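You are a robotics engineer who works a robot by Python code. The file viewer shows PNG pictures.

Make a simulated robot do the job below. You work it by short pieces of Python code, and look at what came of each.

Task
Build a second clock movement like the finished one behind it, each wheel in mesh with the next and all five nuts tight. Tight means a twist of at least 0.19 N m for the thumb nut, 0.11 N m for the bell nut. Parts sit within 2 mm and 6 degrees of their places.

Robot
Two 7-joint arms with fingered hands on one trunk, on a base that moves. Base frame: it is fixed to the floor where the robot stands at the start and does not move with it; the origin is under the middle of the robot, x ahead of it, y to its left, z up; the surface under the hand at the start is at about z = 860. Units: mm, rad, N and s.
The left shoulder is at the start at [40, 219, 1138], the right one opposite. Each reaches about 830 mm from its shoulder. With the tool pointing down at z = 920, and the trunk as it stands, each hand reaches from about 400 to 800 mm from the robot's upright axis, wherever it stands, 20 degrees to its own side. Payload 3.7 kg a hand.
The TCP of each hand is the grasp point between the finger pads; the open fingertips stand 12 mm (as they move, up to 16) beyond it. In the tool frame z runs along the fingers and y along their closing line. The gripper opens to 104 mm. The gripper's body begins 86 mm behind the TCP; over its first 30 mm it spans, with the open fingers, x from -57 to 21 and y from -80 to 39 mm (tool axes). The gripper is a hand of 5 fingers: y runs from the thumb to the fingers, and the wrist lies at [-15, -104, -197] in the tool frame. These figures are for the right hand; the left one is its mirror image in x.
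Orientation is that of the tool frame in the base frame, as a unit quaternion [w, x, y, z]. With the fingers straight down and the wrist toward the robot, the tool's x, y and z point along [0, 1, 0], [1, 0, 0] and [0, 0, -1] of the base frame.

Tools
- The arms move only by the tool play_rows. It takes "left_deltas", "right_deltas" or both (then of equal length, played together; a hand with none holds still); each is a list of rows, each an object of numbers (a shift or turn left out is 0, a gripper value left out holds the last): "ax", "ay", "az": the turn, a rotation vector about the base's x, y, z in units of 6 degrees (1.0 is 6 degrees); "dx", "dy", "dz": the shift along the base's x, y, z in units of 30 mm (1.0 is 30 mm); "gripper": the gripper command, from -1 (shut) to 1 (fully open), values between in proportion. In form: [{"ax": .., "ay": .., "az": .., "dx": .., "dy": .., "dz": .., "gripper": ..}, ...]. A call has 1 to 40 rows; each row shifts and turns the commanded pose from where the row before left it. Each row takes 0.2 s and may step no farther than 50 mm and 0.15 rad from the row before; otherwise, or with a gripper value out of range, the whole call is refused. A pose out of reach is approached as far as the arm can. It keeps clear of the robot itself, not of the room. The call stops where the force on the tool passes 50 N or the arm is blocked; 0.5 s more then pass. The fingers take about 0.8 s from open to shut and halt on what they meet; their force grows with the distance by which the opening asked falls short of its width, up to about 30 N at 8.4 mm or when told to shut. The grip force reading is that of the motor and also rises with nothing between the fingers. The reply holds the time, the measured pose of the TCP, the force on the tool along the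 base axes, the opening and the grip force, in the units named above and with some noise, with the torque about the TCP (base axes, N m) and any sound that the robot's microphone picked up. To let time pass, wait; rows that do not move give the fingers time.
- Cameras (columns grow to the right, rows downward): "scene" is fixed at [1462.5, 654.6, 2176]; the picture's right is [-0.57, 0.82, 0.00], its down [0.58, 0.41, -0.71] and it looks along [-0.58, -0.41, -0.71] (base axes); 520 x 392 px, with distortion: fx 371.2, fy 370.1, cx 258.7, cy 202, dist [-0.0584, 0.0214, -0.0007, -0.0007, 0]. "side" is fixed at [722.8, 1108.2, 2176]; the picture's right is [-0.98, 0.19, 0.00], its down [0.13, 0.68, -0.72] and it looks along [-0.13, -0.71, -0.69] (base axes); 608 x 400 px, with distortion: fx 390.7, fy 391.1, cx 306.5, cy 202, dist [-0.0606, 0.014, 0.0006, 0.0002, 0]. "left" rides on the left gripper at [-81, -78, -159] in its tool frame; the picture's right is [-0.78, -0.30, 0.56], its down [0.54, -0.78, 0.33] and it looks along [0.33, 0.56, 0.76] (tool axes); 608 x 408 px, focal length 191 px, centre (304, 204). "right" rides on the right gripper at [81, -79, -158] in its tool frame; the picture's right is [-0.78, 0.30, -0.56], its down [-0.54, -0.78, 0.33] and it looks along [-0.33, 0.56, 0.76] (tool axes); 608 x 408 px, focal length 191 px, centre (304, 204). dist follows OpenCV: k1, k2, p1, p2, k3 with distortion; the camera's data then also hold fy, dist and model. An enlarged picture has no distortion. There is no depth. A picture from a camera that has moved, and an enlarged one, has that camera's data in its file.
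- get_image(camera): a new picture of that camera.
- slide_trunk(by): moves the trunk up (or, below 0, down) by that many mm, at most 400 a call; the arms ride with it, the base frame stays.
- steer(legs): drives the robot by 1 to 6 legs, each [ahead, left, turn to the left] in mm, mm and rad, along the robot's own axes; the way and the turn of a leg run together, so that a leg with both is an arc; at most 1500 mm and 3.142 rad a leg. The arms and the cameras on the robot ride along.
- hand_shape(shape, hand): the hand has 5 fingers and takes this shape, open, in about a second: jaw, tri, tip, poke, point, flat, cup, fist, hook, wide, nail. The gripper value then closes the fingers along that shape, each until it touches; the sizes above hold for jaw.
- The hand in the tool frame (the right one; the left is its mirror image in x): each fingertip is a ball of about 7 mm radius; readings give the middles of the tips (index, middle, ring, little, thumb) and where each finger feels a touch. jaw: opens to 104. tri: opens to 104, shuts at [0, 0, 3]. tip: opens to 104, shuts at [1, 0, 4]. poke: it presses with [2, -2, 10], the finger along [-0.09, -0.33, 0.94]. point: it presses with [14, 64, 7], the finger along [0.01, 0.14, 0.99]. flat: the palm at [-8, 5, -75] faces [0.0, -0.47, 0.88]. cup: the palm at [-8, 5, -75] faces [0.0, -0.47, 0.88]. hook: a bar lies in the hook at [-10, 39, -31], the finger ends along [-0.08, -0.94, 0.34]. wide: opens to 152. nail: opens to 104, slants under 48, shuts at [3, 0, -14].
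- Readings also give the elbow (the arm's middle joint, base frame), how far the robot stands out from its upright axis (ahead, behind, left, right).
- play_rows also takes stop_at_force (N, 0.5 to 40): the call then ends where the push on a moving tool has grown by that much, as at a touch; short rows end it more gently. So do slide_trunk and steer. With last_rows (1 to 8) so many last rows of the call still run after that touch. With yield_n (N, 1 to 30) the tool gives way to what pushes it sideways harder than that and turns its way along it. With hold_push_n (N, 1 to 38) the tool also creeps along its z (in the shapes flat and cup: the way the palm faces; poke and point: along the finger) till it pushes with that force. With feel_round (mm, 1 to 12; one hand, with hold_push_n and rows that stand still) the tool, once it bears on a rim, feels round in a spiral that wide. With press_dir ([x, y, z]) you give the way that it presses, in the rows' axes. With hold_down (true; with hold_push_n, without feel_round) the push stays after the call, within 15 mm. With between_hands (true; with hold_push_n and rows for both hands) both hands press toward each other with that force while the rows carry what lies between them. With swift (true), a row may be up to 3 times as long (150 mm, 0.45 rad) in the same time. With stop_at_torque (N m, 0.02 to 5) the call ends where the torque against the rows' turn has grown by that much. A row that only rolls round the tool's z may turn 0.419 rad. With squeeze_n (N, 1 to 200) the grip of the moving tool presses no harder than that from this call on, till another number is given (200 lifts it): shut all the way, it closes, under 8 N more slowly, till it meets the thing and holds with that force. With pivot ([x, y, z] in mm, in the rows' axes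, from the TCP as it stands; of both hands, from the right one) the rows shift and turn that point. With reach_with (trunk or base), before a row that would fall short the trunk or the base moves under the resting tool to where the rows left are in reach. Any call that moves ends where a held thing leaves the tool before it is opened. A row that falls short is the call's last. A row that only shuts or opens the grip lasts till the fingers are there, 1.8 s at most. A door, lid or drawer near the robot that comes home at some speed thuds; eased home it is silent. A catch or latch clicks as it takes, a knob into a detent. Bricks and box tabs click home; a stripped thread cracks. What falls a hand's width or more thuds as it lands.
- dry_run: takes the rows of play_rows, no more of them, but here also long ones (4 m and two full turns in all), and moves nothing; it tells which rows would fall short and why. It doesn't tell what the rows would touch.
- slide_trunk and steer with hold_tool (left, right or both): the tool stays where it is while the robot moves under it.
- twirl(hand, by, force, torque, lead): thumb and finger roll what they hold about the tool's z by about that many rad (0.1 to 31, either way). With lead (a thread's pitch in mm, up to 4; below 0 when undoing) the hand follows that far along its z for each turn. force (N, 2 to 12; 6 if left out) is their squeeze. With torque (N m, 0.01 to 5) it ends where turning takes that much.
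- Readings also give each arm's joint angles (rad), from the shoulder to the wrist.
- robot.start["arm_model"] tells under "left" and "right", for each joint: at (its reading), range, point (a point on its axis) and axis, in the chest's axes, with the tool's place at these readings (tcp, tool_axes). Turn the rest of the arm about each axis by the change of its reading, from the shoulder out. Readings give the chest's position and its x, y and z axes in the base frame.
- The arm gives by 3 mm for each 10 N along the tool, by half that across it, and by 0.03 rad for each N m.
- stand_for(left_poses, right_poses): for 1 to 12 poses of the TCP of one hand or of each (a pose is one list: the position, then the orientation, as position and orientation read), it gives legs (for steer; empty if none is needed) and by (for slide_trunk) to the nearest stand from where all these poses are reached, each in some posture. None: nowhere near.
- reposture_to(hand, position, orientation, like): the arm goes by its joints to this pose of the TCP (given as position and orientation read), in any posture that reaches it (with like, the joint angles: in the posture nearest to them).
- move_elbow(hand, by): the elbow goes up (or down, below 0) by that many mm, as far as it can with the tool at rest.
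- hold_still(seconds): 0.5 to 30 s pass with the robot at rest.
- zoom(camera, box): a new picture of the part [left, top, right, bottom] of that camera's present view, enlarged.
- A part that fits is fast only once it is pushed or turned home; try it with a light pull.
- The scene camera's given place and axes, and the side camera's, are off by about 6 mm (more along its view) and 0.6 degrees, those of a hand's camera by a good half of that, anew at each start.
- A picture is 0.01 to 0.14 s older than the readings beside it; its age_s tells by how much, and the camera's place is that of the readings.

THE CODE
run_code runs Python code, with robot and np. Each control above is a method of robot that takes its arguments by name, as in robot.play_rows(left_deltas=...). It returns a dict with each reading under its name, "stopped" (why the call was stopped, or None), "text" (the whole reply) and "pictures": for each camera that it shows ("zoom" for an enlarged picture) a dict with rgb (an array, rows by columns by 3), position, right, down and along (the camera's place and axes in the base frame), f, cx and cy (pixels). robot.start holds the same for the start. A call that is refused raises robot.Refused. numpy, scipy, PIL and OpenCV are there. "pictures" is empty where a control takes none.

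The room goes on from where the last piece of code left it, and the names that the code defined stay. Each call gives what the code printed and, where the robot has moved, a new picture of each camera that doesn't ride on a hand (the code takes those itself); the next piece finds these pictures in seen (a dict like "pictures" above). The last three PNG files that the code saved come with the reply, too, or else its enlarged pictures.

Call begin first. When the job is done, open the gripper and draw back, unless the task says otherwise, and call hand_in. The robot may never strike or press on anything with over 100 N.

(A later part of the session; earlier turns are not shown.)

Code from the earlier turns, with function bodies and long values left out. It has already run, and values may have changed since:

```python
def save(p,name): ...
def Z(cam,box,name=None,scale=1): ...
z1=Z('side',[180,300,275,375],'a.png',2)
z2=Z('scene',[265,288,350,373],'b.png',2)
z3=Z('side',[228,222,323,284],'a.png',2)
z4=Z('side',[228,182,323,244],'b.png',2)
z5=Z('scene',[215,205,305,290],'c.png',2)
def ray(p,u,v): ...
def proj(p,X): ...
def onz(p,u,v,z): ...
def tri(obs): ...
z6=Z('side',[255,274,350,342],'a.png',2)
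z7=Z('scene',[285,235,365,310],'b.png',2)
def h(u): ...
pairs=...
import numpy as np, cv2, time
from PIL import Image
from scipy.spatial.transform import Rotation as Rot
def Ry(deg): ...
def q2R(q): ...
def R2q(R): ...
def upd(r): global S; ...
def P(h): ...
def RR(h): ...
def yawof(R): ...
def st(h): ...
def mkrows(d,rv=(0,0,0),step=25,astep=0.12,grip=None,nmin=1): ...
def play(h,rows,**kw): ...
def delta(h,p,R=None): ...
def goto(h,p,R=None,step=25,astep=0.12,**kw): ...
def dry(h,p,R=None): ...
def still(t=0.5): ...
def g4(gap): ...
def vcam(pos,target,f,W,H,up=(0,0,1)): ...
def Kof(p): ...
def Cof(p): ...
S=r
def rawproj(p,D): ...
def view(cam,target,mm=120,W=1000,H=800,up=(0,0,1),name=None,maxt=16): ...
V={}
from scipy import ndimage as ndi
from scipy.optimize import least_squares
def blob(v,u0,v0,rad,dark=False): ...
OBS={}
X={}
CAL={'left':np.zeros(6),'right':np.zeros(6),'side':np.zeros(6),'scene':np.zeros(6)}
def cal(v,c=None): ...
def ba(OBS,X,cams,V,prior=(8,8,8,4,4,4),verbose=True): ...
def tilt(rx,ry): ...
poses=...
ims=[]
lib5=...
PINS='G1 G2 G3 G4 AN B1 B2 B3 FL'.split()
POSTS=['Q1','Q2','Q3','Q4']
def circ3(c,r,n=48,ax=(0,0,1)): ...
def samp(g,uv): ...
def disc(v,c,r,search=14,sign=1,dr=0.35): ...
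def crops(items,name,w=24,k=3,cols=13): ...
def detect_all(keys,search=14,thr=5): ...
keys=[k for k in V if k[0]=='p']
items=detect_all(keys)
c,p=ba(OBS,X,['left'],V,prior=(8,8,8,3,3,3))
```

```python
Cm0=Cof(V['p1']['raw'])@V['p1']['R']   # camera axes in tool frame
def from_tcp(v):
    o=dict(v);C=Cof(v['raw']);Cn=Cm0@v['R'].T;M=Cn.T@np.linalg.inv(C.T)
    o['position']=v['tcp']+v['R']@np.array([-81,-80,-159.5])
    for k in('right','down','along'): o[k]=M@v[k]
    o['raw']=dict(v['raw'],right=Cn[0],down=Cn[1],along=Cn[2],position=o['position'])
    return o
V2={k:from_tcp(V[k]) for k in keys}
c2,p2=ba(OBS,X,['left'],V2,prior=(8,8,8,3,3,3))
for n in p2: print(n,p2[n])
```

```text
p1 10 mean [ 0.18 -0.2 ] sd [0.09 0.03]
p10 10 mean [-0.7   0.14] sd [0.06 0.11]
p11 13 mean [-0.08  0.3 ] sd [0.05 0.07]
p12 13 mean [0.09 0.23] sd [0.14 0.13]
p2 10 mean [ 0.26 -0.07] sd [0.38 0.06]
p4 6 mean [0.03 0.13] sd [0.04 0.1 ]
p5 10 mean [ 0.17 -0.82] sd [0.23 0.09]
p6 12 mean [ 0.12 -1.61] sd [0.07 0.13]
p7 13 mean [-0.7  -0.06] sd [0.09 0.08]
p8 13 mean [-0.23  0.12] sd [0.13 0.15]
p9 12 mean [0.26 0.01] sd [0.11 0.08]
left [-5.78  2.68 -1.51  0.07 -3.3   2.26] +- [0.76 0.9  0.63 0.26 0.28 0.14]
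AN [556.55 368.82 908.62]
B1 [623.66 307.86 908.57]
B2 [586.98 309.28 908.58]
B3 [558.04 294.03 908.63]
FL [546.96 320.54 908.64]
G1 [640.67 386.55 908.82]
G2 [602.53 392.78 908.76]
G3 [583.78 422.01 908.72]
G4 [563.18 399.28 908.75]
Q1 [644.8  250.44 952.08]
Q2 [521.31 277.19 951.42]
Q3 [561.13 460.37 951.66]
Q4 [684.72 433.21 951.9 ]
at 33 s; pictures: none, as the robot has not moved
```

```python
lib6=r'''
def pert(v,e,about=None):
    """view moved by rotation e[:3] (mrad, base axes, about point) and shift e[3:] (mm)"""
    M=Rot.from_rotvec(np.array(e[:3])*1e-3).as_matrix();o=dict(v)
    if about is None: about=v['position']
    o['position']=about+M@(v['position']-about)+e[3:6]
    for k in('right','down','along'): o[k]=M@v[k]
    return o
def ba2(OBS,X,cams,V,sr=3,stt=1.0,fixed=(),prior=(8,8,8,3,3,3),extra=None):
    names=sorted({n for k,n in OBS if n not in fixed});keys=sorted({k for k,n in OBS});nc=6*len(cams);nk=6*len(keys)
    byk={k:[n for kk,n in OBS if kk==k] for k in keys}
    def un(x):
        c={cm:x[6*i:6*i+6] for i,cm in enumerate(cams)};E=dict(zip(keys,x[nc:nc+nk].reshape(-1,6)))
        p=dict(zip(names,x[nc+nk:].reshape(-1,3)));p.update({n:X[n] for n in fixed})
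        return c,E,p
    def res(x,split=False):
        c,E,p=un(x);r=[];out={}
        for k in keys:
            hand=V[k]['cam'] in('left','right')
            v=pert(cal(V[k],c.get(V[k]['cam'])),E[k],V[k].get('tcp'))
            Pn=np.array([p[n] for n in byk[k]]);uv=np.array([OBS[k,n] for n in byk[k]])
            e=(proj(v,Pn)-uv)*np.linalg.norm(Pn-v['position'],axis=1)[:,None]/v['f'];out[k]=e
            r+=[e.ravel()/(0.07 if hand else 0.25),E[k]/(np.array([sr]*3+[stt]*3) if hand else 0.01)]
        for cm in cams: r.append(c[cm]/np.array(prior)/(1 if cm in('left','right') else 3))
        if extra: r.append(extra(p))
        return out if split else np.concatenate(r)
    x0=np.concatenate([CAL[c] for c in cams]+[np.zeros(nk)]+[X[n] for n in names])
    s=least_squares(res,x0,loss='soft_l1',f_scale=2);c,E,p=un(s.x);out=res(s.x,True)
    for k in keys: print(k,len(out[k]),'rms %.3f max %.2f'%(np.sqrt((out[k]**2).mean()),np.abs(out[k]).max()),E[k])
    print(c)
    return c,E,p
'''
open('lib6.py','w').write(lib6); exec(lib6)
c,E,p=ba2(OBS,X,['left'],V)
for n in p: print(n,p[n])
print()
c2,E2,p2=ba2(OBS,X,['left'],V2)
for n in p2: print(n,p2[n])
for a,b in (('Q1','Q2'),('Q2','Q3'),('Q3','Q4'),('Q4','Q1'),('Q1','Q3'),('Q2','Q4'),('G1','G2'),('G2','G3'),('G3','G4'),('G4','AN'),('B1','B2'),('B2','B3'),('B3','FL')): print(a,b,np.linalg.norm(p[a]-p[b]).round(2),np.linalg.norm(p2[a]-p2[b]).round(2))
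```

```text
p1 10 rms 0.016 max 0.03 [-0.03  1.    0.62 -0.62 -0.85 -0.71]
p10 10 rms 0.030 max 0.08 [ 1.2  -0.19  0.23  0.14 -0.12 -0.29]
p11 13 rms 0.028 max 0.06 [-0.07  0.08  1.14 -0.22  0.13  0.17]
p12 13 rms 0.032 max 0.08 [-1.17  0.05 -0.29  1.16  0.36  0.98]
p2 10 rms 0.029 max 0.07 [-1.95 -1.16  1.53  0.37  0.12  0.08]
p4 6 rms 0.015 max 0.03 [ 0.89 -1.35  0.18  0.17 -0.22 -0.15]
p5 10 rms 0.012 max 0.03 [ 0.64  0.3  -0.67 -0.23  0.56  0.57]
p6 12 rms 0.016 max 0.04 [-0.46  0.2   0.58 -0.37 -0.82 -0.26]
p7 13 rms 0.031 max 0.07 [-1.27 -0.91 -1.22 -0.36 -0.55 -0.45]
p8 13 rms 0.025 max 0.07 [-0.9  -0.73 -0.83 -0.32  0.49 -0.15]
p9 12 rms 0.024 max 0.04 [2.78 1.99 0.63 0.41 0.88 0.28]
{'left': array([-0.48,  2.37, -1.52, -1.01, -1.25,  1.26])}
AN [554.93 369.28 909.86]
B1 [621.74 308.36 909.94]
B2 [585.15 309.88 909.93]
B3 [556.25 294.77 909.97]
FL [545.25 321.19 909.97]
G1 [638.99 386.79 909.91]
G2 [600.88 393.09 909.91]
G3 [582.26 422.26 909.87]
G4 [561.63 399.66 909.9 ]
Q1 [642.93 251.11 952.8 ]
Q2 [519.51 278.28 952.67]
Q3 [559.6  460.49 952.72]
Q4 [683.02 433.34 952.81]

p1 10 rms 0.016 max 0.03 [ 0.84 -0.67  0.16 -0.16 -0.18 -0.06]
p10 10 rms 0.031 max 0.08 [ 0.14  0.82  0.83 -0.4   0.39 -0.44]
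p11 13 rms 0.028 max 0.06 [ 0.41  0.65  0.33  0.09  0.34 -0.42]
p12 13 rms 0.032 max 0.08 [-1.58 -0.47 -1.97 -0.22  0.43 -1.3 ]
p2 10 rms 0.030 max 0.07 [-2.38 -2.03 -0.2  -0.07 -0.12  0.34]
p4 6 rms 0.017 max 0.04 [ 0.8  -1.34  1.26 -0.3  -0.36  0.24]
p5 10 rms 0.013 max 0.03 [ 0.78 -0.94  0.54  0.17 -0.13  1.13]
p6 12 rms 0.016 max 0.04 [-0.46  0.08  0.77  1.27 -0.36 -0.34]
p7 13 rms 0.031 max 0.07 [ 1.94  0.9  -0.72 -0.11  0.23  0.3 ]
p8 13 rms 0.024 max 0.06 [ 0.05  0.61 -0.78 -0.35  0.1   0.14]
p9 12 rms 0.023 max 0.04 [-0.78  2.47 -0.    0.26 -0.33  0.34]
{'left': array([-0.86,  4.7 , -1.33, -0.47, -2.12,  1.79])}
AN [556.23 368.53 909.35]
B1 [623.05 307.45 909.5 ]
B2 [586.42 309.02 909.48]
B3 [557.46 293.91 909.53]
FL [546.48 320.39 909.5 ]
G1 [640.42 385.96 909.42]
G2 [602.27 392.32 909.4 ]
G3 [583.65 421.55 909.33]
G4 [562.97 398.95 909.36]
Q1 [644.2  250.14 952.47]
Q2 [520.64 277.49 952.31]
Q3 [561.   459.9  952.19]
Q4 [684.53 432.56 952.37]
Q1 Q2 126.38 126.54
Q2 Q3 186.56 186.83
Q3 Q4 126.37 126.52
Q4 Q1 186.6 186.82
Q1 Q3 225.35 225.66
Q2 Q4 225.34 225.62
G1 G2 38.63 38.67
G2 G3 34.61 34.65
G3 G4 30.6 30.64
G4 AN 31.11 31.16
B1 B2 36.62 36.67
B2 B3 32.61 32.66
B3 FL 28.63 28.67
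at 33 s; pictures: none, as the robot has not moved
```

```python
CAL.update(c); X.update(p)
goto('left',[660,470,1060],Ry(10)); still(); st('left')
V['m1']=view('left',[830,430,910],mm=300,W=1200,H=900,name='a.png')
V['s1']=view('side',[600,360,900],mm=420,W=900,H=700,name='b.png')
V['c1']=view('scene',[600,360,900],mm=420,W=900,H=700,name='c.png')
```

```text
left p [ 659.6  471.3 1057.3] yaw 10.0 zaxis [-0.005, 0.004, -1.0] F [-0.02, 0.12, -0.03] T [0.03, -0.01, -0.02] gap 21.5 gf 0.1 t 34.7
at 35 s; pictures: scene, side, a.png, b.png, c.png
```

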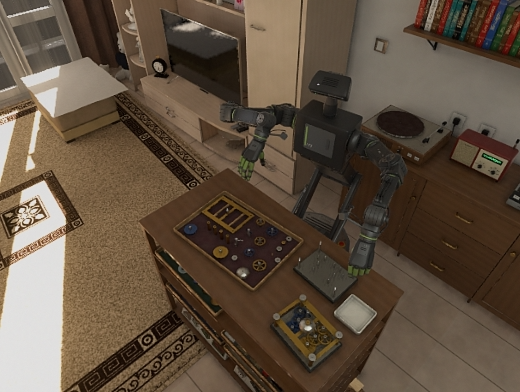

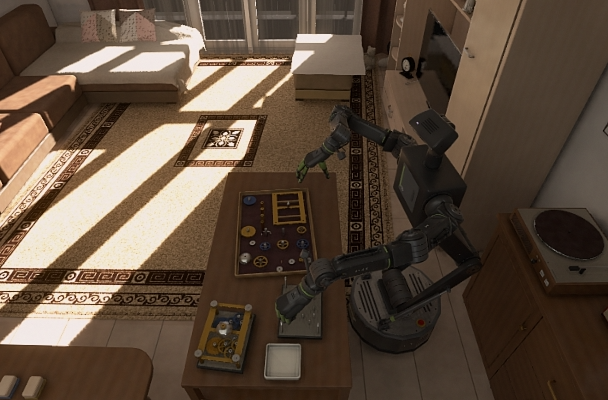

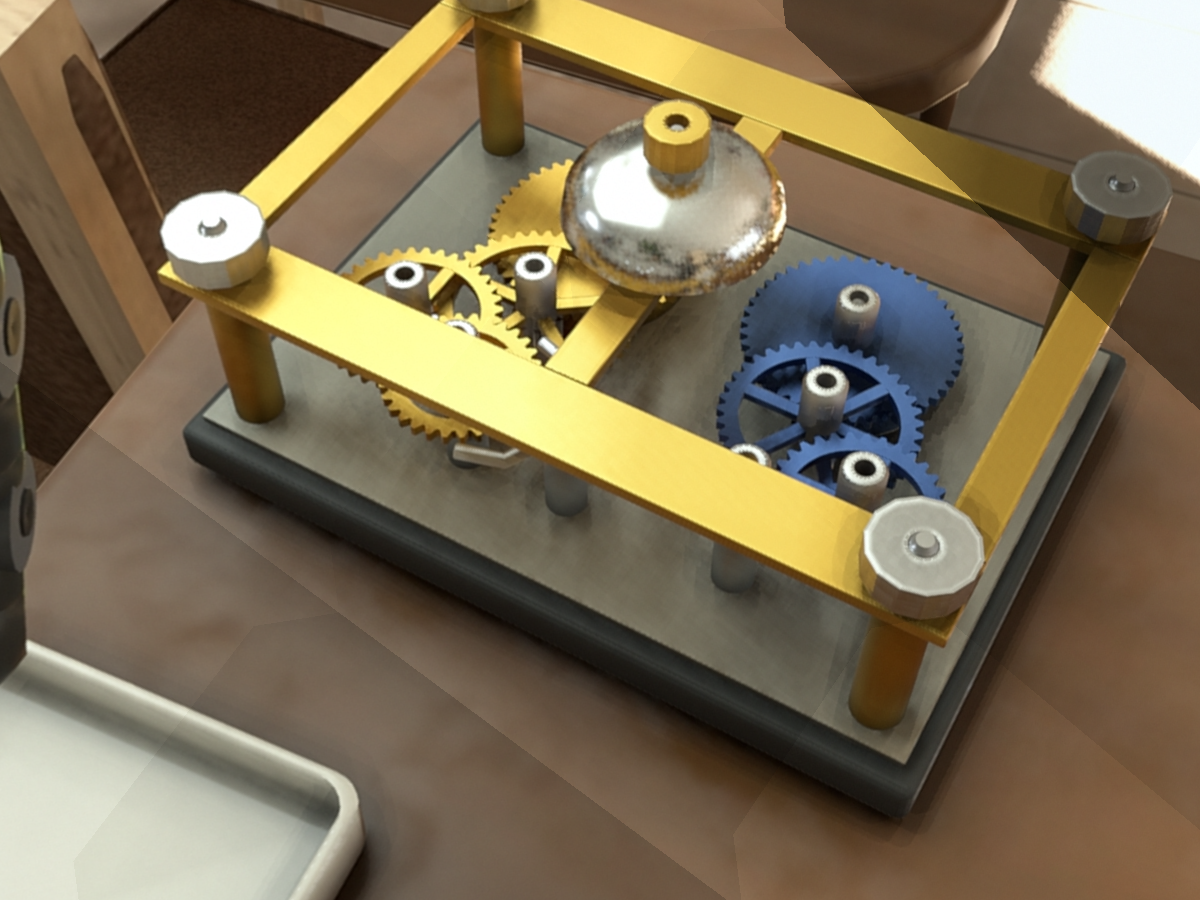

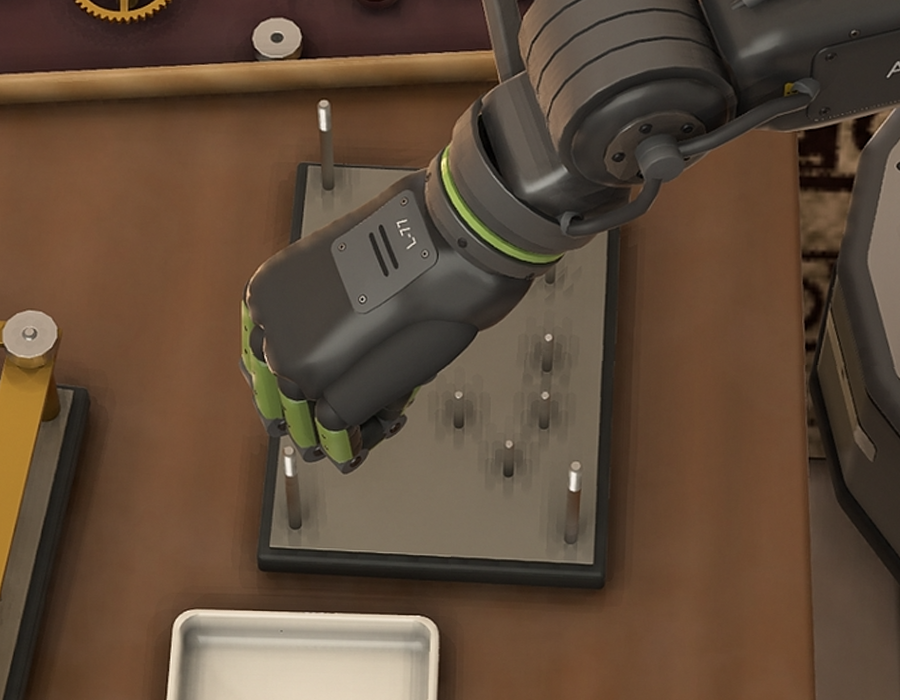

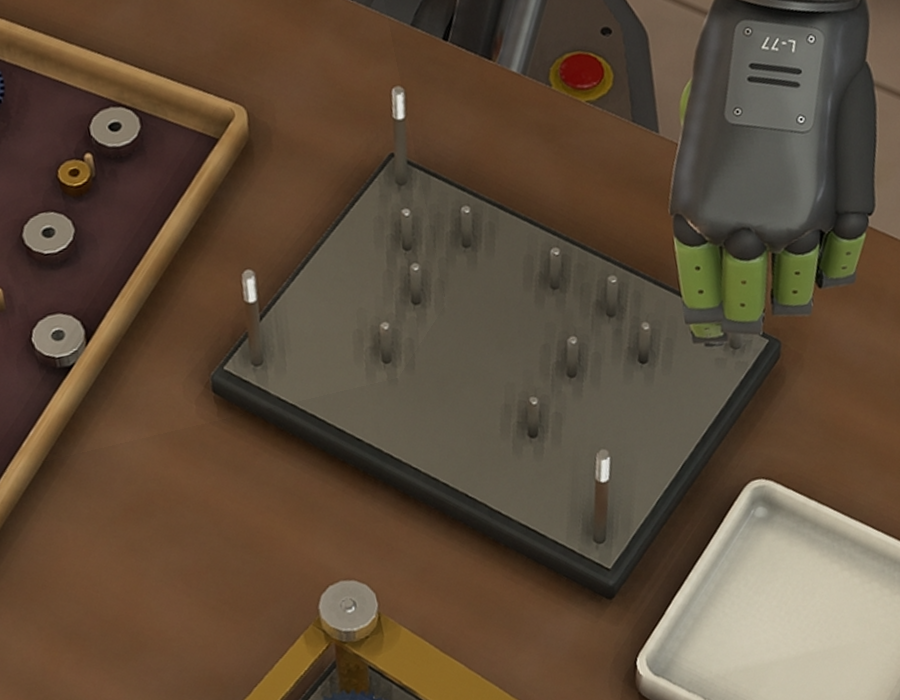

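```python
def asview(z,cam): 
    v=dict(z);v['cam']=cam;v['raw']={k:x for k,x in z.items() if k!='rgb'};v['cx']=z['cx']-.5;v['cy']=z['cy']-.5;return v
V['z6']=asview(z6,'side');V['z7']=asview(z7,'scene');V['z3']=asview(z3,'side');V['z5']=asview(z5,'scene');V['z4']=asview(z4,'side');V['z1']=asview(z1,'side');V['z2']=asview(z2,'scene')
O2={}
for n,uv in dict(Q1=(411,35),Q2=(797,47),Q3=(788,572),Q4=(363,557),B1=(505,245),B2=(616,232),B3=(694,179),FL=(743,243),AN=(742,377),G4=(740,464),G3=(688,540),G2=(612,466),G1=(489,468)).items(): O2['z6',n]=np.array([h(uv[0]),h(uv[1])])
for n,uv in dict(Q1=(256,236),Q2=(469,67),Q3=(837,349),Q4=(623,542),B1=(400,331),B2=(448,271),B3=(450,207),FL=(520,219),AN=(615,291),G4=(676,339),G3=(703,402),G2=(614,400),G1=(554,459)).items(): O2['z7',n]=np.array([h(uv[0]),h(uv[1])])
for k,(a,b) in pairs.items():
    if k=='post1': continue
    O2['z3',k]=np.array([h(a[0]),h(a[1])]);O2['z5',k]=np.array([h(b[0]),h(b[1])]); X[k]=tri([(z3,*O2['z3',k]),(z5,*O2['z5',k])])[0]
for k,uv in {'brass5':(239,205),'blue4':(513,66),'brass4':(759,203),'bell':(185,67),'nutB':(354,536),'nutC':(625,573),'nutD':(890,765),'bellnut':(775,654)}.items(): O2['t1',k]=np.array(uv,float)
for n in PINS+['Q2']: O2['p1',n]=OBS['p1',n]
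for k,a,b in (('mQ1',(473,37),(237,257)),('mQ2',(828,74),(474,84)),('mQ3',(697,602),(802,427)),('mQ4',(302,557),(560,631)),('mbell',(567,265),(519,310)),('mG1',(477,459),(515,507)),('mG2',(590,459),(586,437)),('mG3',(641,528),(677,440)),('mG4',(704,449),(658,361)),('mB2',(647,223),(436,282)),('mB3',(730,166),(449,202)),('mFL',(758,224),(518,215))):
    O2['z1',k]=np.array([h(a[0]),h(a[1])]);O2['z2',k]=np.array([h(b[0]),h(b[1])]); X[k]=tri([(z1,*O2['z1',k]),(z2,*O2['z2',k])])[0]
for k,uv in dict(mQ1=(1122,183),mQ2=(925,540),mQ3=(211,222),mbell=(677,120),mG2=(535,265),mG3=(404,273),mB2=(826,380),mB3=(864,467)).items(): O2['m1',k]=np.array(uv,float)
c,E,p=ba2(O2,X,['side','scene'],V,fixed=PINS+POSTS); CAL.update(c); X.update(p)
for n in p:
    if n not in PINS+POSTS: print(n,p[n])
sd=asview(robot.start['pictures']['side'],'side')
def fixedpt(cam,u,v,z):
    p=robot.start['pictures'][cam];K=np.array([[p['f'],0,p['cx']],[0,p['fy'],p['cy']],[0,0,1]])
    x,y=cv2.undistortPoints(np.array([[[u,v]]],float),K,p['dist'])[0,0];w=cal(asview(p,cam))
    d=w['along']+x*w['right']+y*w['down'];return w['position']+d*(z-w['position'][2])/d[2]
print('table',[fixedpt('side',u,v,866) for u,v in ((227,173),(335,173),(351,388),(182,386))])
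print('sideboard',[fixedpt('side',u,v,800) for u,v in ((508,213),(545,296))],[fixedpt('scene',u,v,800) for u,v in ((345,130),(430,170),(519,218))])
print('base',[fixedpt('side',u,v,250) for u,v in ((351,295),(440,300),(395,262),(395,345))])
```

```text
m1 8 rms 0.024 max 0.06 [ 0.96 -0.54  0.09 -0.98  2.73  1.01]
p1 10 rms 0.016 max 0.03 [-0.03  1.    0.62 -0.62 -0.85 -0.71]
t1 8 rms 0.013 max 0.02 [-0.32  0.84 -0.34 -0.48 -0.4  -0.39]
z1 12 rms 0.195 max 0.53 [-0.  0. -0. -0. -0.  0.]
z2 12 rms 0.175 max 0.48 [ 0. -0.  0.  0.  0. -0.]
z3 15 rms 0.129 max 0.33 [-0. -0.  0.  0.  0.  0.]
z5 15 rms 0.172 max 0.48 [ 0.  0. -0. -0.  0. -0.]
z6 13 rms 0.153 max 0.26 [ 0. -0.  0.  0.  0. -0.]
z7 13 rms 0.239 max 0.49 [-0.  0. -0. -0. -0.  0.]
{'side': array([-2.69, -5.24, -3.98,  6.09, -3.78, -6.74]), 'scene': array([ -7.27, -16.78,  -1.18,  -2.05,  -8.48,  -0.33])}
anchor [689.07 -43.21 911.01]
bell [790.81  69.57 882.27]
bellnut [563.64 122.7  876.89]
blue4 [701.86  37.14 907.53]
blue6 [541.38  46.65 900.42]
brass barrel [766.95 -71.63 894.13]
brass4 [626.54  38.67 906.74]
brass5 [728.88 109.67 901.3 ]
esc [534.6  -23.17 912.79]
fly [614.71 -30.47 913.21]
mB2 [859.1  381.13 919.18]
mB3 [828.88 368.48 925.47]
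mFL [820.38 395.5  931.35]
mG1 [918.53 453.51 912.95]
mG2 [881.15 462.78 919.32]
mG3 [864.36 493.39 925.79]
mG4 [842.58 472.55 930.97]
mQ1 [911.8  318.04 951.97]
mQ2 [791.22 354.79 952.82]
mQ3 [845.04 533.55 953.11]
mQ4 [966.51 497.   953.58]
mbell [878.56 425.84 978.36]
nutA [753.74  -3.71 877.18]
nutB [656.47 154.44 877.27]
nutC [601.74 125.59 877.03]
nutD [530.05 130.24 876.55]
pil [699.9  -84.44 916.3 ]
table [array([ 847.64, -512.89,  866.  ]), array([ 289.62, -410.27,  866.  ]), array([488.51, 663.28, 866.  ]), array([1035.9 ,  560.05,  866.  ])]
sideboard [array([-515.69,  -30.81,  800.  ]), array([-410.52,  438.24,  800.  ])] [array([-501.11,  -88.66,  800.  ]), array([-421.34,  494.08,  800.  ]), array([-311.63,  991.13,  800.  ])]
base [array([248.63, -50.28, 250.  ]), array([-241.63,   76.15,  250.  ]), array([ -78.47, -227.99,  250.  ]), array([100.73, 284.31, 250.  ])]
at 35 s; pictures: none, as the robot has not moved
```

```python
goto('left',[520,400,1120],Ry(0))
upd(robot.hand_shape(shape='tip',hand='right'))
play('right',[{'gripper':g4(20)}])
upd(robot.steer(legs=[[88,337,0]])); print(S['robot x, y, heading'])
upd(robot.steer(legs=[[0,0,0.245]])); print(S['text'])
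```

```text
[86.3, 337.4, 0.001]
time: 45.2
left_position: [496.0, 852.7, 1121.3]
left_orientation: [0.001, 0.614, 0.789, -0.001]
left_ft_force: [-0.6, 0.4, 0.8]
left_ft_torque: [0.02, 0.03, 0.03]
left_finger_gap: 21.5
left_finger_force: 0.0
left_shape: tip
left_fingertips: [[-0.4, 16.8, 4.1], [8.5, -2.9, -47.2], [24.2, -7.3, -54.9], [37.3, -8.3, -62.2], [0.0, -17.9, 3.1]]
left_joint angles: [-0.433, 2.147, 0.557, 1.562, 1.885, -1.005, 0.342]
left_elbow: [95.2, 833.2, 1294.2]
right_position: [568.6, 355.2, 1114.3]
right_orientation: [0.001, 0.616, 0.788, 0.0]
right_ft_force: [0.3, -0.2, -0.2]
right_ft_torque: [0.02, -0.03, 0.03]
right_finger_gap: 19.2
right_finger_force: 0.0
right_shape: tip
right_fingertips: [[0.5, 16.1, 4.0], [-10.2, -3.7, -47.3], [-25.2, -6.5, -56.0], [-36.8, -8.2, -61.6], [0.1, -17.8, 3.1]]
right_joint angles: [1.864, 0.606, -1.321, 1.915, -1.833, 1.705, -1.887]
right_elbow: [468.7, 36.2, 1218.0]
trunk travel left (down, up): [-375.0, 97.0]
robot x, y, heading: [88.2, 335.7, 0.244]
stands out: [568.0, 359.0, 553.0, 451.0]
chest position: [90.7, 337.3, 1137.2]
chest axes: [[0.9699, 0.2434, -0.002], [-0.2434, 0.9699, -0.0005], [0.0019, 0.001, 1.0]]
at 45 s; pictures: scene, side
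```

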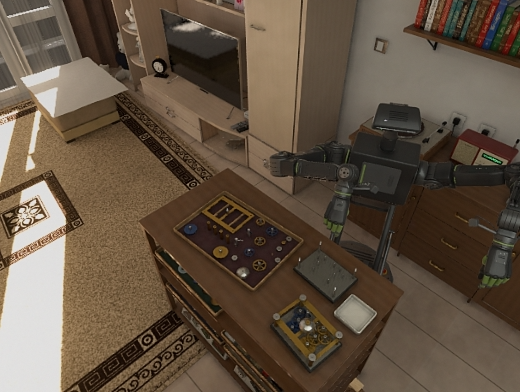

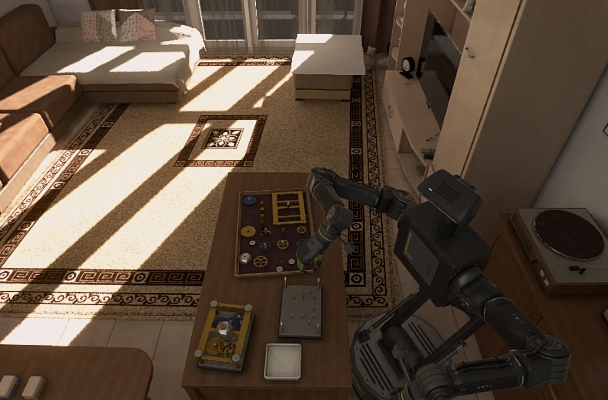

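```python
lib7=r'''
def register(v,names=None,search=5.0,thr=5.5,verbose=True,sr=4,stt=3,pts=None):
    """tie a calibrated view to the plate's pins; returns corrected view, e, obs"""
    names=names or PINS+POSTS
    if 'g' not in v: v['g']=ndi.gaussian_filter(v['rgb'].astype(np.float32).mean(2),0.7)
    g=v['g'];H,W=g.shape
    rad=lambda n:2.25 if n[0]=='Q' else 1.6
    nn=[n for n in names if 8<proj(v,X[n])[0]<W-8 and 8<proj(v,X[n])[1]<H-8]
    s=search*v['f']/np.linalg.norm(np.mean([X[n] for n in nn],0)-v['position'])
    gr=np.arange(-s,s+.1,max(1.,s/25));G=np.stack(np.meshgrid(gr,gr),-1).reshape(-1,1,2);tot=0
    for n in nn:
        d=samp(g,G+proj(v,circ3(X[n],rad(n)-.5,16)))-samp(g,G+proj(v,circ3(X[n],rad(n)+.5,16)))
        sc=(np.sign(d)*np.sqrt(np.abs(d))).mean(1).reshape(len(gr),-1)
        tot=tot+np.clip(ndi.maximum_filter(sc,5),0,9)**2
    off=G[ndi.gaussian_filter(tot,1).argmax(),0]
    w=dict(v,cx=v['cx']+off[0],cy=v['cy']+off[1]);e=np.zeros(6);about=v.get('tcp')
    for it,sw in enumerate((s/3,s/8)):
        obs={}
        for n in nn:
            uv,sc=disc(w,X[n],rad(n),max(2,sw))
            if uv is not None and sc>thr: obs[n]=uv
        if not obs: return v,None,{}
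        Pn=np.array([X[n] for n in obs]);uv=np.array(list(obs.values()));k=np.linalg.norm(Pn-v['position'],axis=1)[:,None]/v['f']
        f=lambda e:np.concatenate([((proj(pert(v,e,about),Pn)-uv)*k).ravel()/0.05,e/np.array([sr]*3+[stt]*3)])
        e=least_squares(f,least_squares(f,e,loss='soft_l1').x,loss='cauchy',f_scale=2).x;w=pert(v,e,about)
    r=np.linalg.norm((proj(w,Pn)-uv)*k,axis=1)
    obs={n:o for (n,o),q in zip(obs.items(),r) if q<0.25}
    if verbose: print('reg',len(obs),'of',len(nn),'rms %.3f'%np.sqrt((r[r<0.25]**2).mean()),'e',e)
    return w,e,obs
'''
open('lib7.py','w').write(lib7); exec(lib7)
OR={}
poses={'r1':([600,300,1030],Ry(14)),'r2':([640,330,1030],Ry(55)),'r3':([580,240,1030],Ry(-20)),'r4':([580,300,1040],tilt(0,-22)@Ry(14)),'r5':([580,300,1040],tilt(22,0)@Ry(14)),'r6':([580,280,1040],tilt(-20,0)@Ry(14)),'r7':([600,300,1040],tilt(0,15)@Ry(14)),'r8':([640,400,1030],Ry(80))}
for k,(p,R) in poses.items():
    d=dry('right',p,R)
    if not d.startswith('every'): print(k,d.split('\n')[0]); continue
    goto('right',p,R); still(); st('right')
    V[k]=view('right',[595,360,925],mm=320,W=1200,H=900,up=(1,0,0))
    w,e,obs=register(cal(V[k]),search=8)
    for n in obs: OR[k,n]=obs[n]
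Image.fromarray(V['r1']['rgb']).save('a.png')
```

```text
right p [ 597.9  301.1 1033.3] yaw 14.0 zaxis [0.003, -0.002, -1.0] F [-0.54, 0.06, -0.01] T [0.0, 0.0, 0.0] gap 19.2 gf 0.1 t 48.0
reg 12 of 13 rms 0.052 e [-1.91 -4.87  1.99  4.97  0.87  0.93]
right p [ 640.2  330.  1031.7] yaw 55.1 zaxis [-0.004, -0.001, -1.0] F [-0.13, -0.04, -0.08] T [0.02, 0.02, 0.01] gap 19.2 gf 0.0 t 50.2
reg 12 of 13 rms 0.065 e [ 1.77 -5.49  4.01  4.64  5.28  1.48]
right p [ 579.1  242.3 1029.9] yaw -20.0 zaxis [0.002, -0.006, -1.0] F [0.0, 0.14, 0.42] T [0.01, -0.02, 0.01] gap 19.2 gf 0.0 t 53.4
reg 11 of 13 rms 0.026 e [-1.48  0.33  4.83  4.45 -3.58  0.87]
right p [ 579.9  297.6 1038.3] yaw 14.1 zaxis [0.369, 0.001, -0.929] F [-0.4, 0.0, 0.51] T [0.01, 0.01, -0.02] gap 19.2 gf 0.1 t 55.7
reg 12 of 13 rms 0.030 e [-1.98 -4.77  3.27  2.77  0.18  3.34]
right p [ 579.3  300.5 1042.5] yaw 14.1 zaxis [0.001, 0.375, -0.927] F [-0.17, -0.16, 0.14] T [0.01, -0.01, 0.04] gap 19.2 gf 0.1 t 57.5
reg 10 of 13 rms 0.028 e [-1.82 -2.91  1.82  4.6  -0.64  0.52]
right p [ 580.3  280.6 1037.2] yaw 13.8 zaxis [-0.001, -0.34, -0.941] F [-0.18, -0.21, 0.12] T [0.02, 0.03, 0.02] gap 19.2 gf 0.1 t 59.8
reg 13 of 13 rms 0.059 e [-2.71 -2.9   5.32  4.86  1.08  0.55]
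right p [ 601.1  300.1 1040.1] yaw 13.9 zaxis [-0.256, -0.002, -0.967] F [-0.07, -0.05, 0.09] T [0.04, -0.02, 0.01] gap 19.2 gf 0.2 t 61.5
reg 12 of 13 rms 0.088 e [-0.01 -3.75  3.41  5.85  0.16 -0.99]
r8 right hand would fall short: row 7, 8, 9 (row 7: joint 7 at its end (1 is at the shoulder); short by 8.0 mm and 0.087 rad; another posture of the arm reaches the last pose; with reach_with the robot looks for a place from which the rows are in reach)
at 61 s; pictures: scene, side, a.png
```

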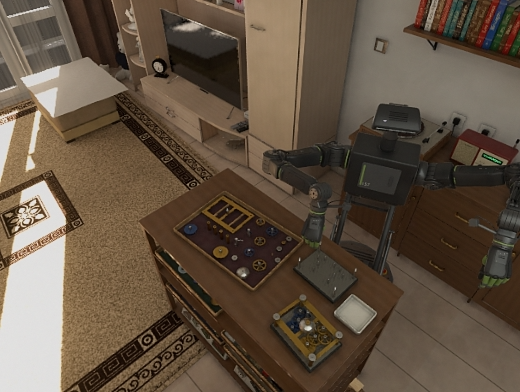

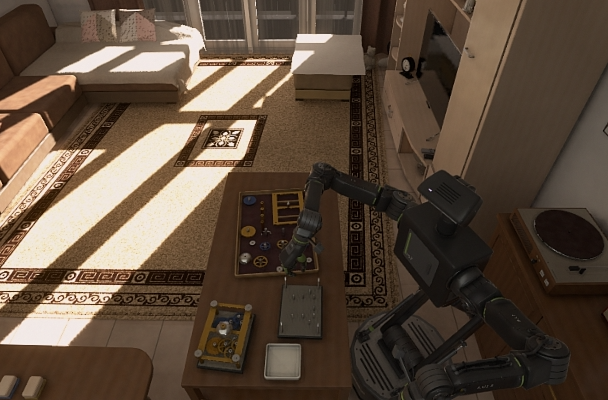

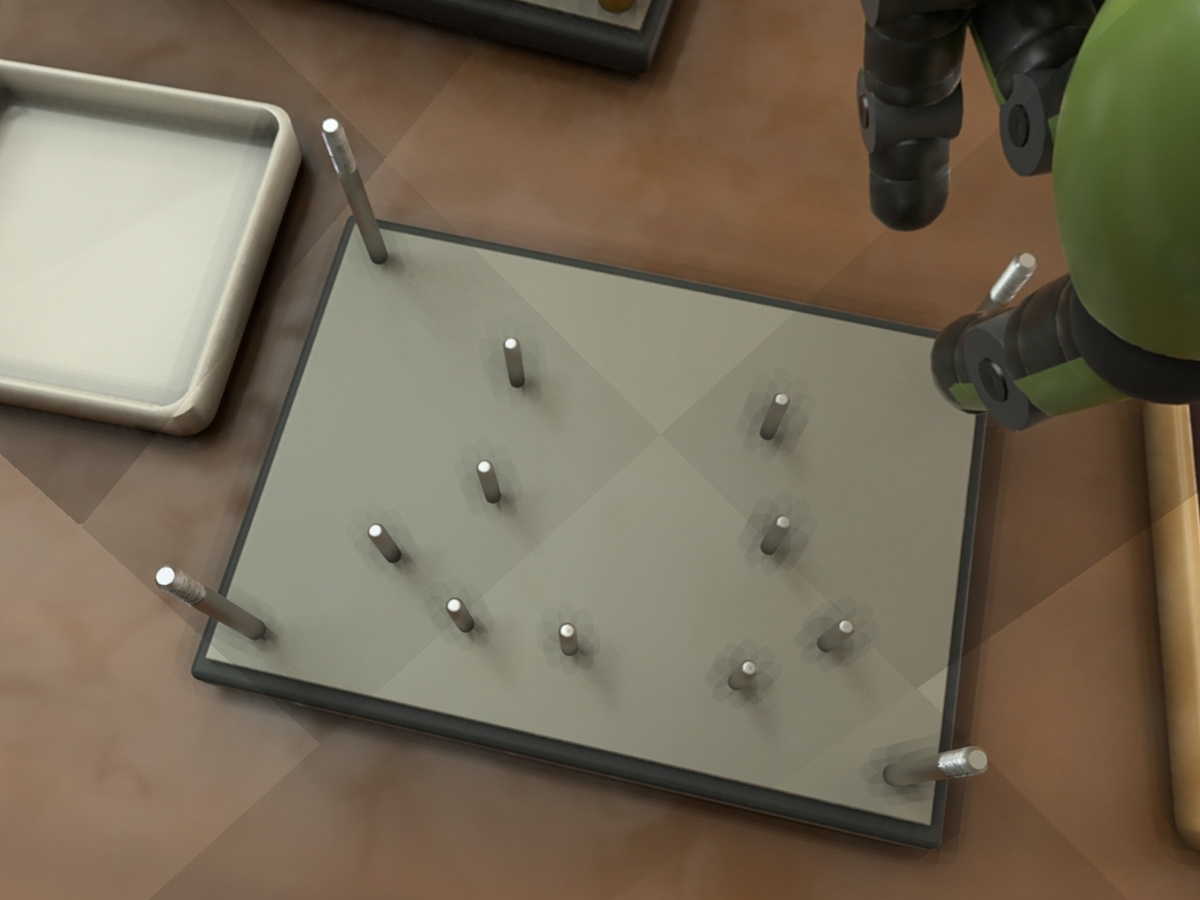

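```python
c,E,p=ba2(OR,X,['right'],V,fixed=PINS+POSTS,prior=(8,8,8,4,4,4)); CAL.update(c)
for k in E:
    v=V[k]; print(k,(cal(v)['position']-v['tcp'])@v['R'],(pert(cal(v),E[k],v['tcp'])['position']-v['tcp'])@v['R'])
goto('right',[600,340,1040],Ry(14)); play('right',[{'gripper':g4(12)}])
for p,R in (([560,560,1020],Ry(-60)),([580,600,1020],Ry(-45)),([600,580,1020],Ry(-20)),([580,560,1000],Ry(-75))):
    print(p,dry('left',p,R).split('\n')[0])
```

```text
r1 12 rms 0.036 max 0.09 [-0.17 -1.02 -1.47 -0.22  0.58 -0.16]
r2 12 rms 0.042 max 0.10 [ 0.34 -2.09  0.47  0.81  1.66  0.5 ]
r3 11 rms 0.020 max 0.06 [ 1.48  1.97  1.21 -0.11 -0.84 -0.14]
r4 12 rms 0.021 max 0.06 [ 0.97 -0.8   0.79 -1.64 -0.12  0.42]
r5 10 rms 0.020 max 0.06 [-0.44  1.81 -0.04 -0.62 -0.46 -0.55]
r6 13 rms 0.041 max 0.14 [-0.62 -0.36  0.86 -0.32  0.43 -0.37]
r7 12 rms 0.061 max 0.14 [ 0.56  0.05 -0.45  0.54 -0.1  -0.67]
{'right': array([ 3.65,  2.83, -3.06,  2.2 , -3.12,  2.2 ])}
r1 [  80.66  -75.29 -161.14] [  81.45  -75.4  -160.87]
r2 [  81.23  -76.   -160.17] [  81.72  -74.45 -160.43]
r3 [  79.87  -75.2  -160.3 ] [  78.83  -74.74 -160.4 ]
r4 [  80.34  -73.98 -160.47] [  80.37  -75.53 -161.47]
r5 [  80.24  -74.25 -158.96] [  79.83  -74.67 -158.75]
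r6 [  79.05  -75.04 -161.37] [  79.71  -75.35 -161.07]
r7 [  79.8   -75.79 -161.08] [  79.46  -75.14 -160.62]
[560, 560, 1020] every row is in reach
[580, 600, 1020] every row is in reach
[600, 580, 1020] every row is in reach
[580, 560, 1000] left hand would fall short: row 12 (row 12: joint 1, 2 at its end (1 is at the shoulder); short by 13.0 mm and 0.052 rad; another posture of the arm reaches the last pose; with reach_with the robot looks for a place from which the rows are in reach)
at 64 s; pictures: scene, side
```

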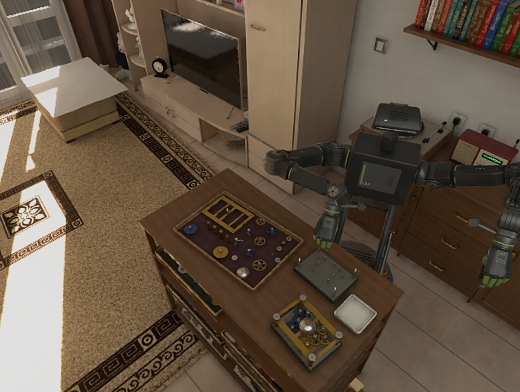

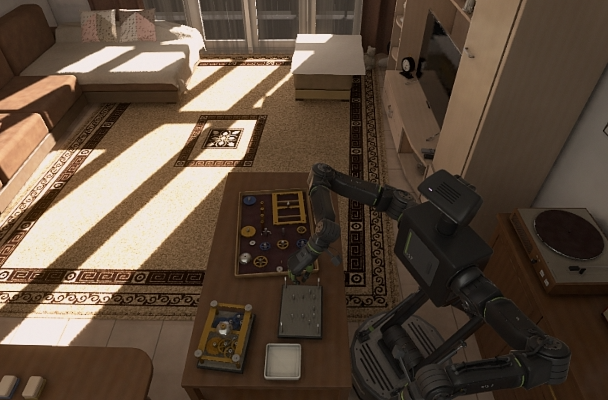

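```python
def Rt(yaw,pitch):
    f=np.array([np.cos(np.radians(yaw)),np.sin(np.radians(yaw)),0]);ax=np.cross([0,0,-1.],f)
    return Rot.from_rotvec(ax*np.radians(pitch)).as_matrix()@Ry(yaw)
print(Rt(-45,45)[:,2])
for yw in (-45,-35):
  for pt in (45,35): print(yw,pt,dry('left',[646,600,1020],Rt(yw,pt)).split('\n')[0])
```

```text
[ 0.5  -0.5  -0.71]
-45 45 left hand would fall short: row 8, 9, 10 (row 8: joint 1, 5 at its end (1 is at the shoulder); short by 9.0 mm and 0.035 rad; another posture of the arm reaches the last pose; with reach_with the robot looks for a place from which the rows are in reach)
-45 35 left hand would fall short: row 8, 9 (row 8: joint 1, 5 at its end (1 is at the shoulder); short by 7.0 mm and 0.035 rad; another posture of the arm reaches the last pose; with reach_with the robot looks for a place from which the rows are in reach)
-35 45 left hand would fall short: row 8, 9 (row 8: joint 1 at its end (1 is at the shoulder); short by 27.0 mm and 0.105 rad; another posture of the arm reaches the last pose; with reach_with the robot looks for a place from which the rows are in reach)
-35 35 left hand would fall short: row 8 (row 8: joint 1, 5 at its end (1 is at the shoulder); short by 18.0 mm and 0.07 rad; another posture of the arm reaches the last pose; with reach_with the robot looks for a place from which the rows are in reach)
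at 64 s; pictures: scene, side
```

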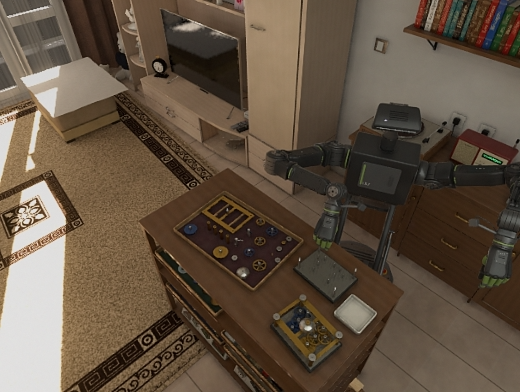

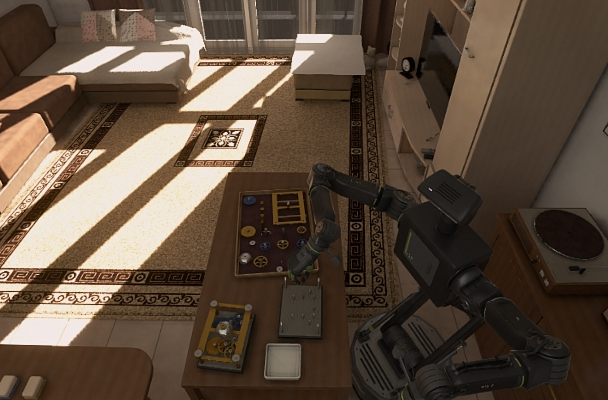

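```python
lib8=r'''
AM=robot.start['arm_model']
def fk(h,q,chest=None):
    m=AM[h];T=np.eye(3);t=np.zeros(3);pts=[]
    for i in range(7):
        a=np.array(m['axis'][i]);p=np.array(m['point'][i]);Ri=Rot.from_rotvec(a/np.linalg.norm(a)*(q[i]-m['at'][i])).as_matrix()
        pts.append(T@p+t);t=t+T@(p-Ri@p);T=T@Ri
    cp,C=chest if chest else (np.array(S['chest position']),np.array(S['chest axes']).T)
    return cp+C@(T@np.array(m['tcp'])+t),C@T@np.array(m['tool_axes']).T,[cp+C@p for p in pts]
def ik(h,p,R,q0,wmid=0.5):
    rg=np.array(AM[h]['range']);mid=rg.mean(1);hw=(rg[:,1]-rg[:,0])/2
    def f(q):
        a,b,_=fk(h,q);return np.concatenate([a-p,Rot.from_matrix(b@R.T).as_rotvec()*200,wmid*((q-mid)/hw)**3])
    s=least_squares(f,np.clip(q0,rg[:,0]+1e-3,rg[:,1]-1e-3),bounds=(rg[:,0],rg[:,1]),max_nfev=60)
    return s.x,np.linalg.norm(s.fun[:6]),np.min(np.minimum(s.x-rg[:,0],rg[:,1]-s.x))
'''
open('lib8.py','w').write(lib8); exec(lib8)
for hh in('left','right'): print(fk(hh,S[hh+'_joint angles'])[0],P(hh))
rng=np.random.default_rng(0);rg=np.array(AM['left']['range']);sol=[]
for i in range(30):
    q,e,m=ik('left',np.array([646,600,960]),Rt(-45,45),rng.uniform(rg[:,0],rg[:,1]))
    if e<1 and not any(np.abs(q-s).max()<0.3 for s in sol): sol.append(q); print(q,round(m,2),fk('left',q)[2][3])
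```

```text
[ 505.87  841.39 1121.63] [ 497.7  851.1 1120.8]
[ 606.71  327.63 1034.14] [ 598.8  338.1 1039.2]
[ 1.67  0.83 -2.11  1.43  0.67  0.56  0.91] 0.46 [ 247.68  820.71 1152.18]
[ 1.85 -0.25  2.43  1.43 -0.81 -1.75 -2.32] 0.13 [ 393.52  558.84 1206.01]
[ 0.75  0.65 -0.54  1.43 -1.19  0.79  2.11] 0.89 [219.86 774.59 960.81]
[ 1.67  0.84 -2.1   1.43 -2.49 -0.56 -2.23] 0.38 [ 247.22  821.03 1151.16]
[ 0.64  0.39 -0.15  1.44  1.59 -1.08 -0.96] 0.79 [238.43 712.98 914.55]
[ 1.26  0.89 -1.46  1.43 -0.16  0.48  1.48] 1.08 [ 224.31  827.13 1076.56]
[ 1.44  0.89 -1.73  1.43  0.2   0.49  1.23] 0.84 [ 232.1   828.25 1107.93]
[ 1.91 -0.17  2.57  1.43  2.21  1.67  0.75] 0.0 [ 387.5   580.59 1224.24]
[ 0.69 -0.03  0.37  1.43 -2.03  1.52  2.08] 0.38 [290.76 603.2  903.79]
at 64 s; pictures: none, as the robot has not moved
```

```python
q,e,m=ik('left',np.array([600,780,1130]),Rt(-35,45),np.array([1.26,0.89,-1.46,1.43,-0.16,0.48,1.48])); print(q,e,m)
try:
    upd(robot.reposture_to(hand='left',position=[600,780,1130],orientation=R2q(Rt(-35,45)),like=[float(x) for x in q])); st('left'); print(S['left_joint angles'],S['left_elbow'])
    print(dry('left',[646,600,1020],Rt(-45,45)))
except robot.Refused as ex: print(ex)
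```

```text
[ 1.54  1.17 -1.34  1.3  -0.45  0.8   1.98] 0.000328300301468133 1.0180092843765083
left p [ 599.5  777.8 1130.7] yaw -34.8 zaxis [0.578, -0.407, -0.708] F [-0.4, -0.1, -0.6] T [-0.02, -0.02, -0.02] gap 21.5 gf 0.1 t 69.3
[1.497, 1.147, -1.283, 1.318, -0.513, 0.775, 2.026] [146.8, 863.8, 1136.9]
every row is in reach
left fingertips at the last pose, as now bent (base frame): [[657.0, 591.0, 1029.0], [628.0, 633.0, 1051.0], [633.0, 651.0, 1053.0], [638.0, 663.0, 1058.0], [639.0, 610.0, 1005.0]]
at 69 s; pictures: scene, side
```

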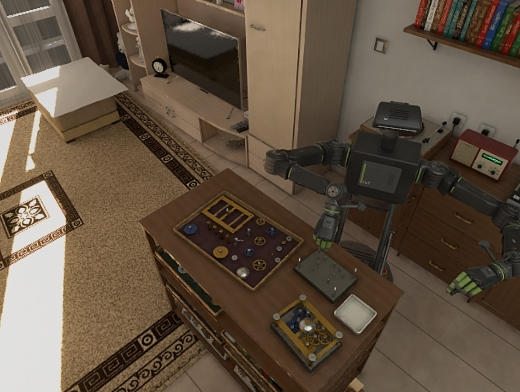

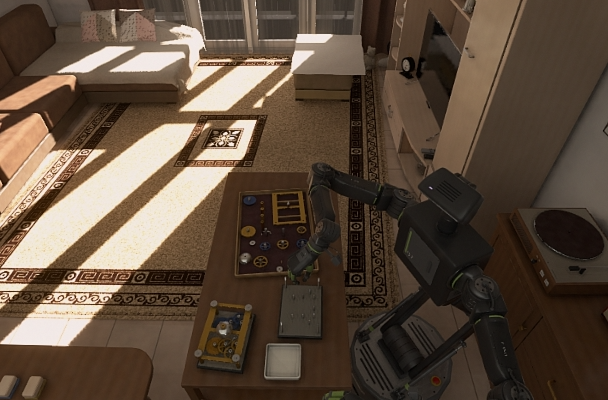

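```python
goto('left',[646,610,1020],Rt(-45,45)); goto('left',[646,610,975],Rt(-45,45),stop_at_force=10); 
goto('right',[600,340,1000],Ry(14)); still(); st('left'); st('right')
V['o1']=view('left',[600,350,980],mm=320,W=1200,H=900,name='a.png')
w,e,obs=register(cal(V['o1']))
```

```text
left p [643.7 611.2 974.5] yaw -45.0 zaxis [0.504, -0.492, -0.71] F [-0.01, 0.23, -0.03] T [0.0, -0.02, 0.03] gap 21.5 gf 0.0 t 76.4
right p [600.4 340.4 999.8] yaw 14.0 zaxis [-0.003, -0.0, -1.0] F [-0.01, -0.14, 0.22] T [0.0, 0.04, -0.01] gap 11.5 gf 0.1 t 76.4
reg 3 of 13 rms 0.122 e [  0.12 -29.52   1.97  -1.8   -1.42  -0.35]
at 76 s; pictures: scene, side, a.png
```

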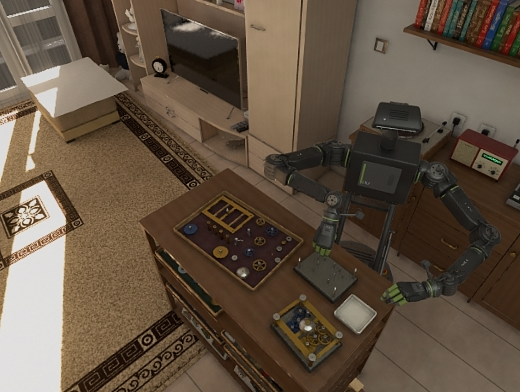

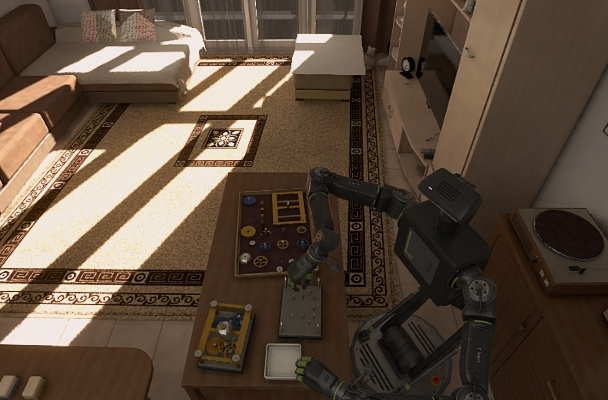

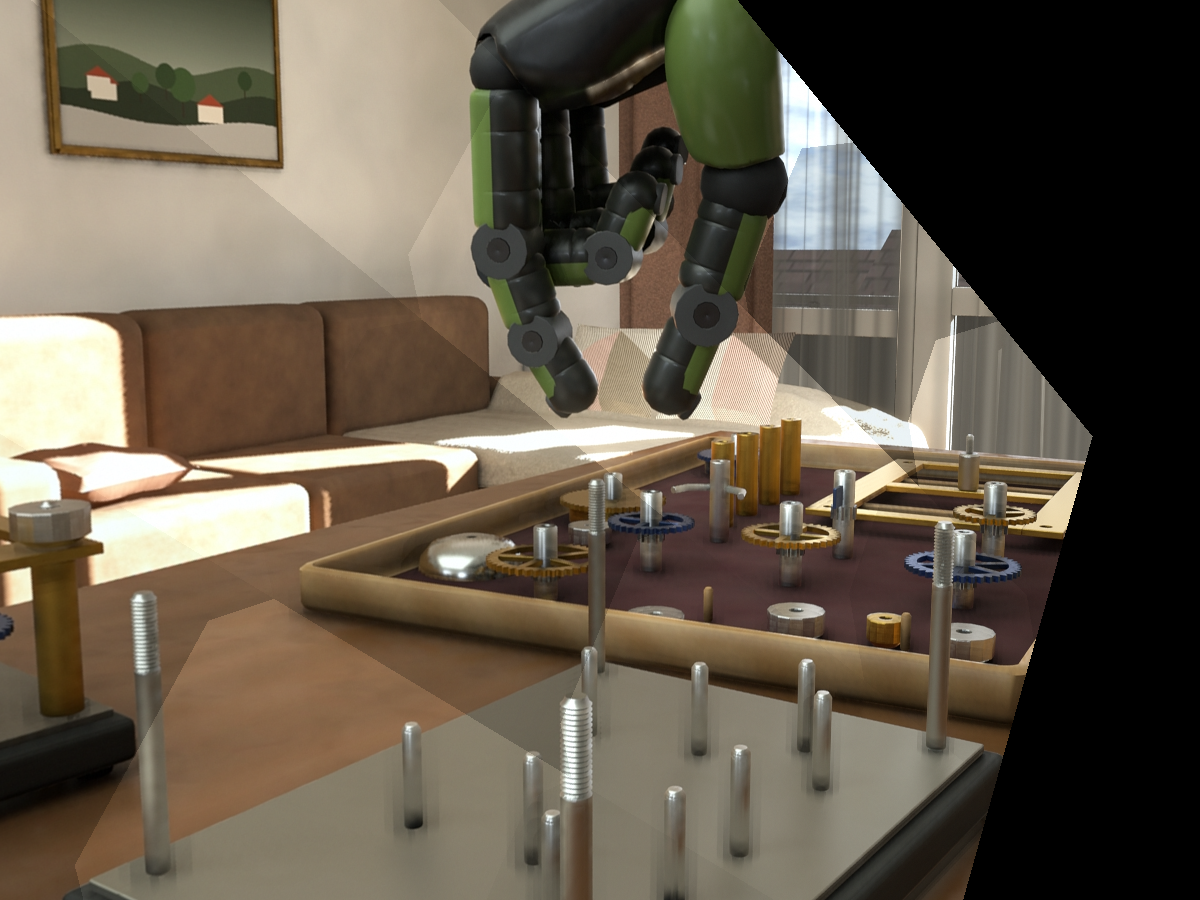

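```python
V['m2']=view('left',[875,425,920],mm=260,W=1200,H=700,name='b.png')
goto('right',[600,340,1070],Ry(14))
for k,(p,R),nm in (('m3',([860,360,1060],tilt(0,-10)@Ry(20)),'a.png'),('m4',([760,330,1010],Rt(15,35)),'c.png')):
    d=dry('right',p,R); print(d.split('\n')[0])
    if d.startswith('every'):
        goto('right',p,R); still(); st('right')
        V[k]=view('right',[870,425,925],mm=250,W=1200,H=900,name=nm)
```

```text
every row is in reach
right p [ 862.1  362.3 1060.8] yaw 20.2 zaxis [0.173, 0.001, -0.985] F [0.16, -0.27, 0.48] T [0.0, -0.01, -0.01] gap 11.5 gf 0.0 t 81.4
every row is in reach
right p [ 757.2  329.  1007.5] yaw 14.7 zaxis [0.551, 0.146, -0.822] F [-0.17, -0.32, 0.03] T [0.04, 0.0, 0.0] gap 11.5 gf 0.1 t 83.4
at 83 s; pictures: scene, side, b.png, a.png, c.png
```

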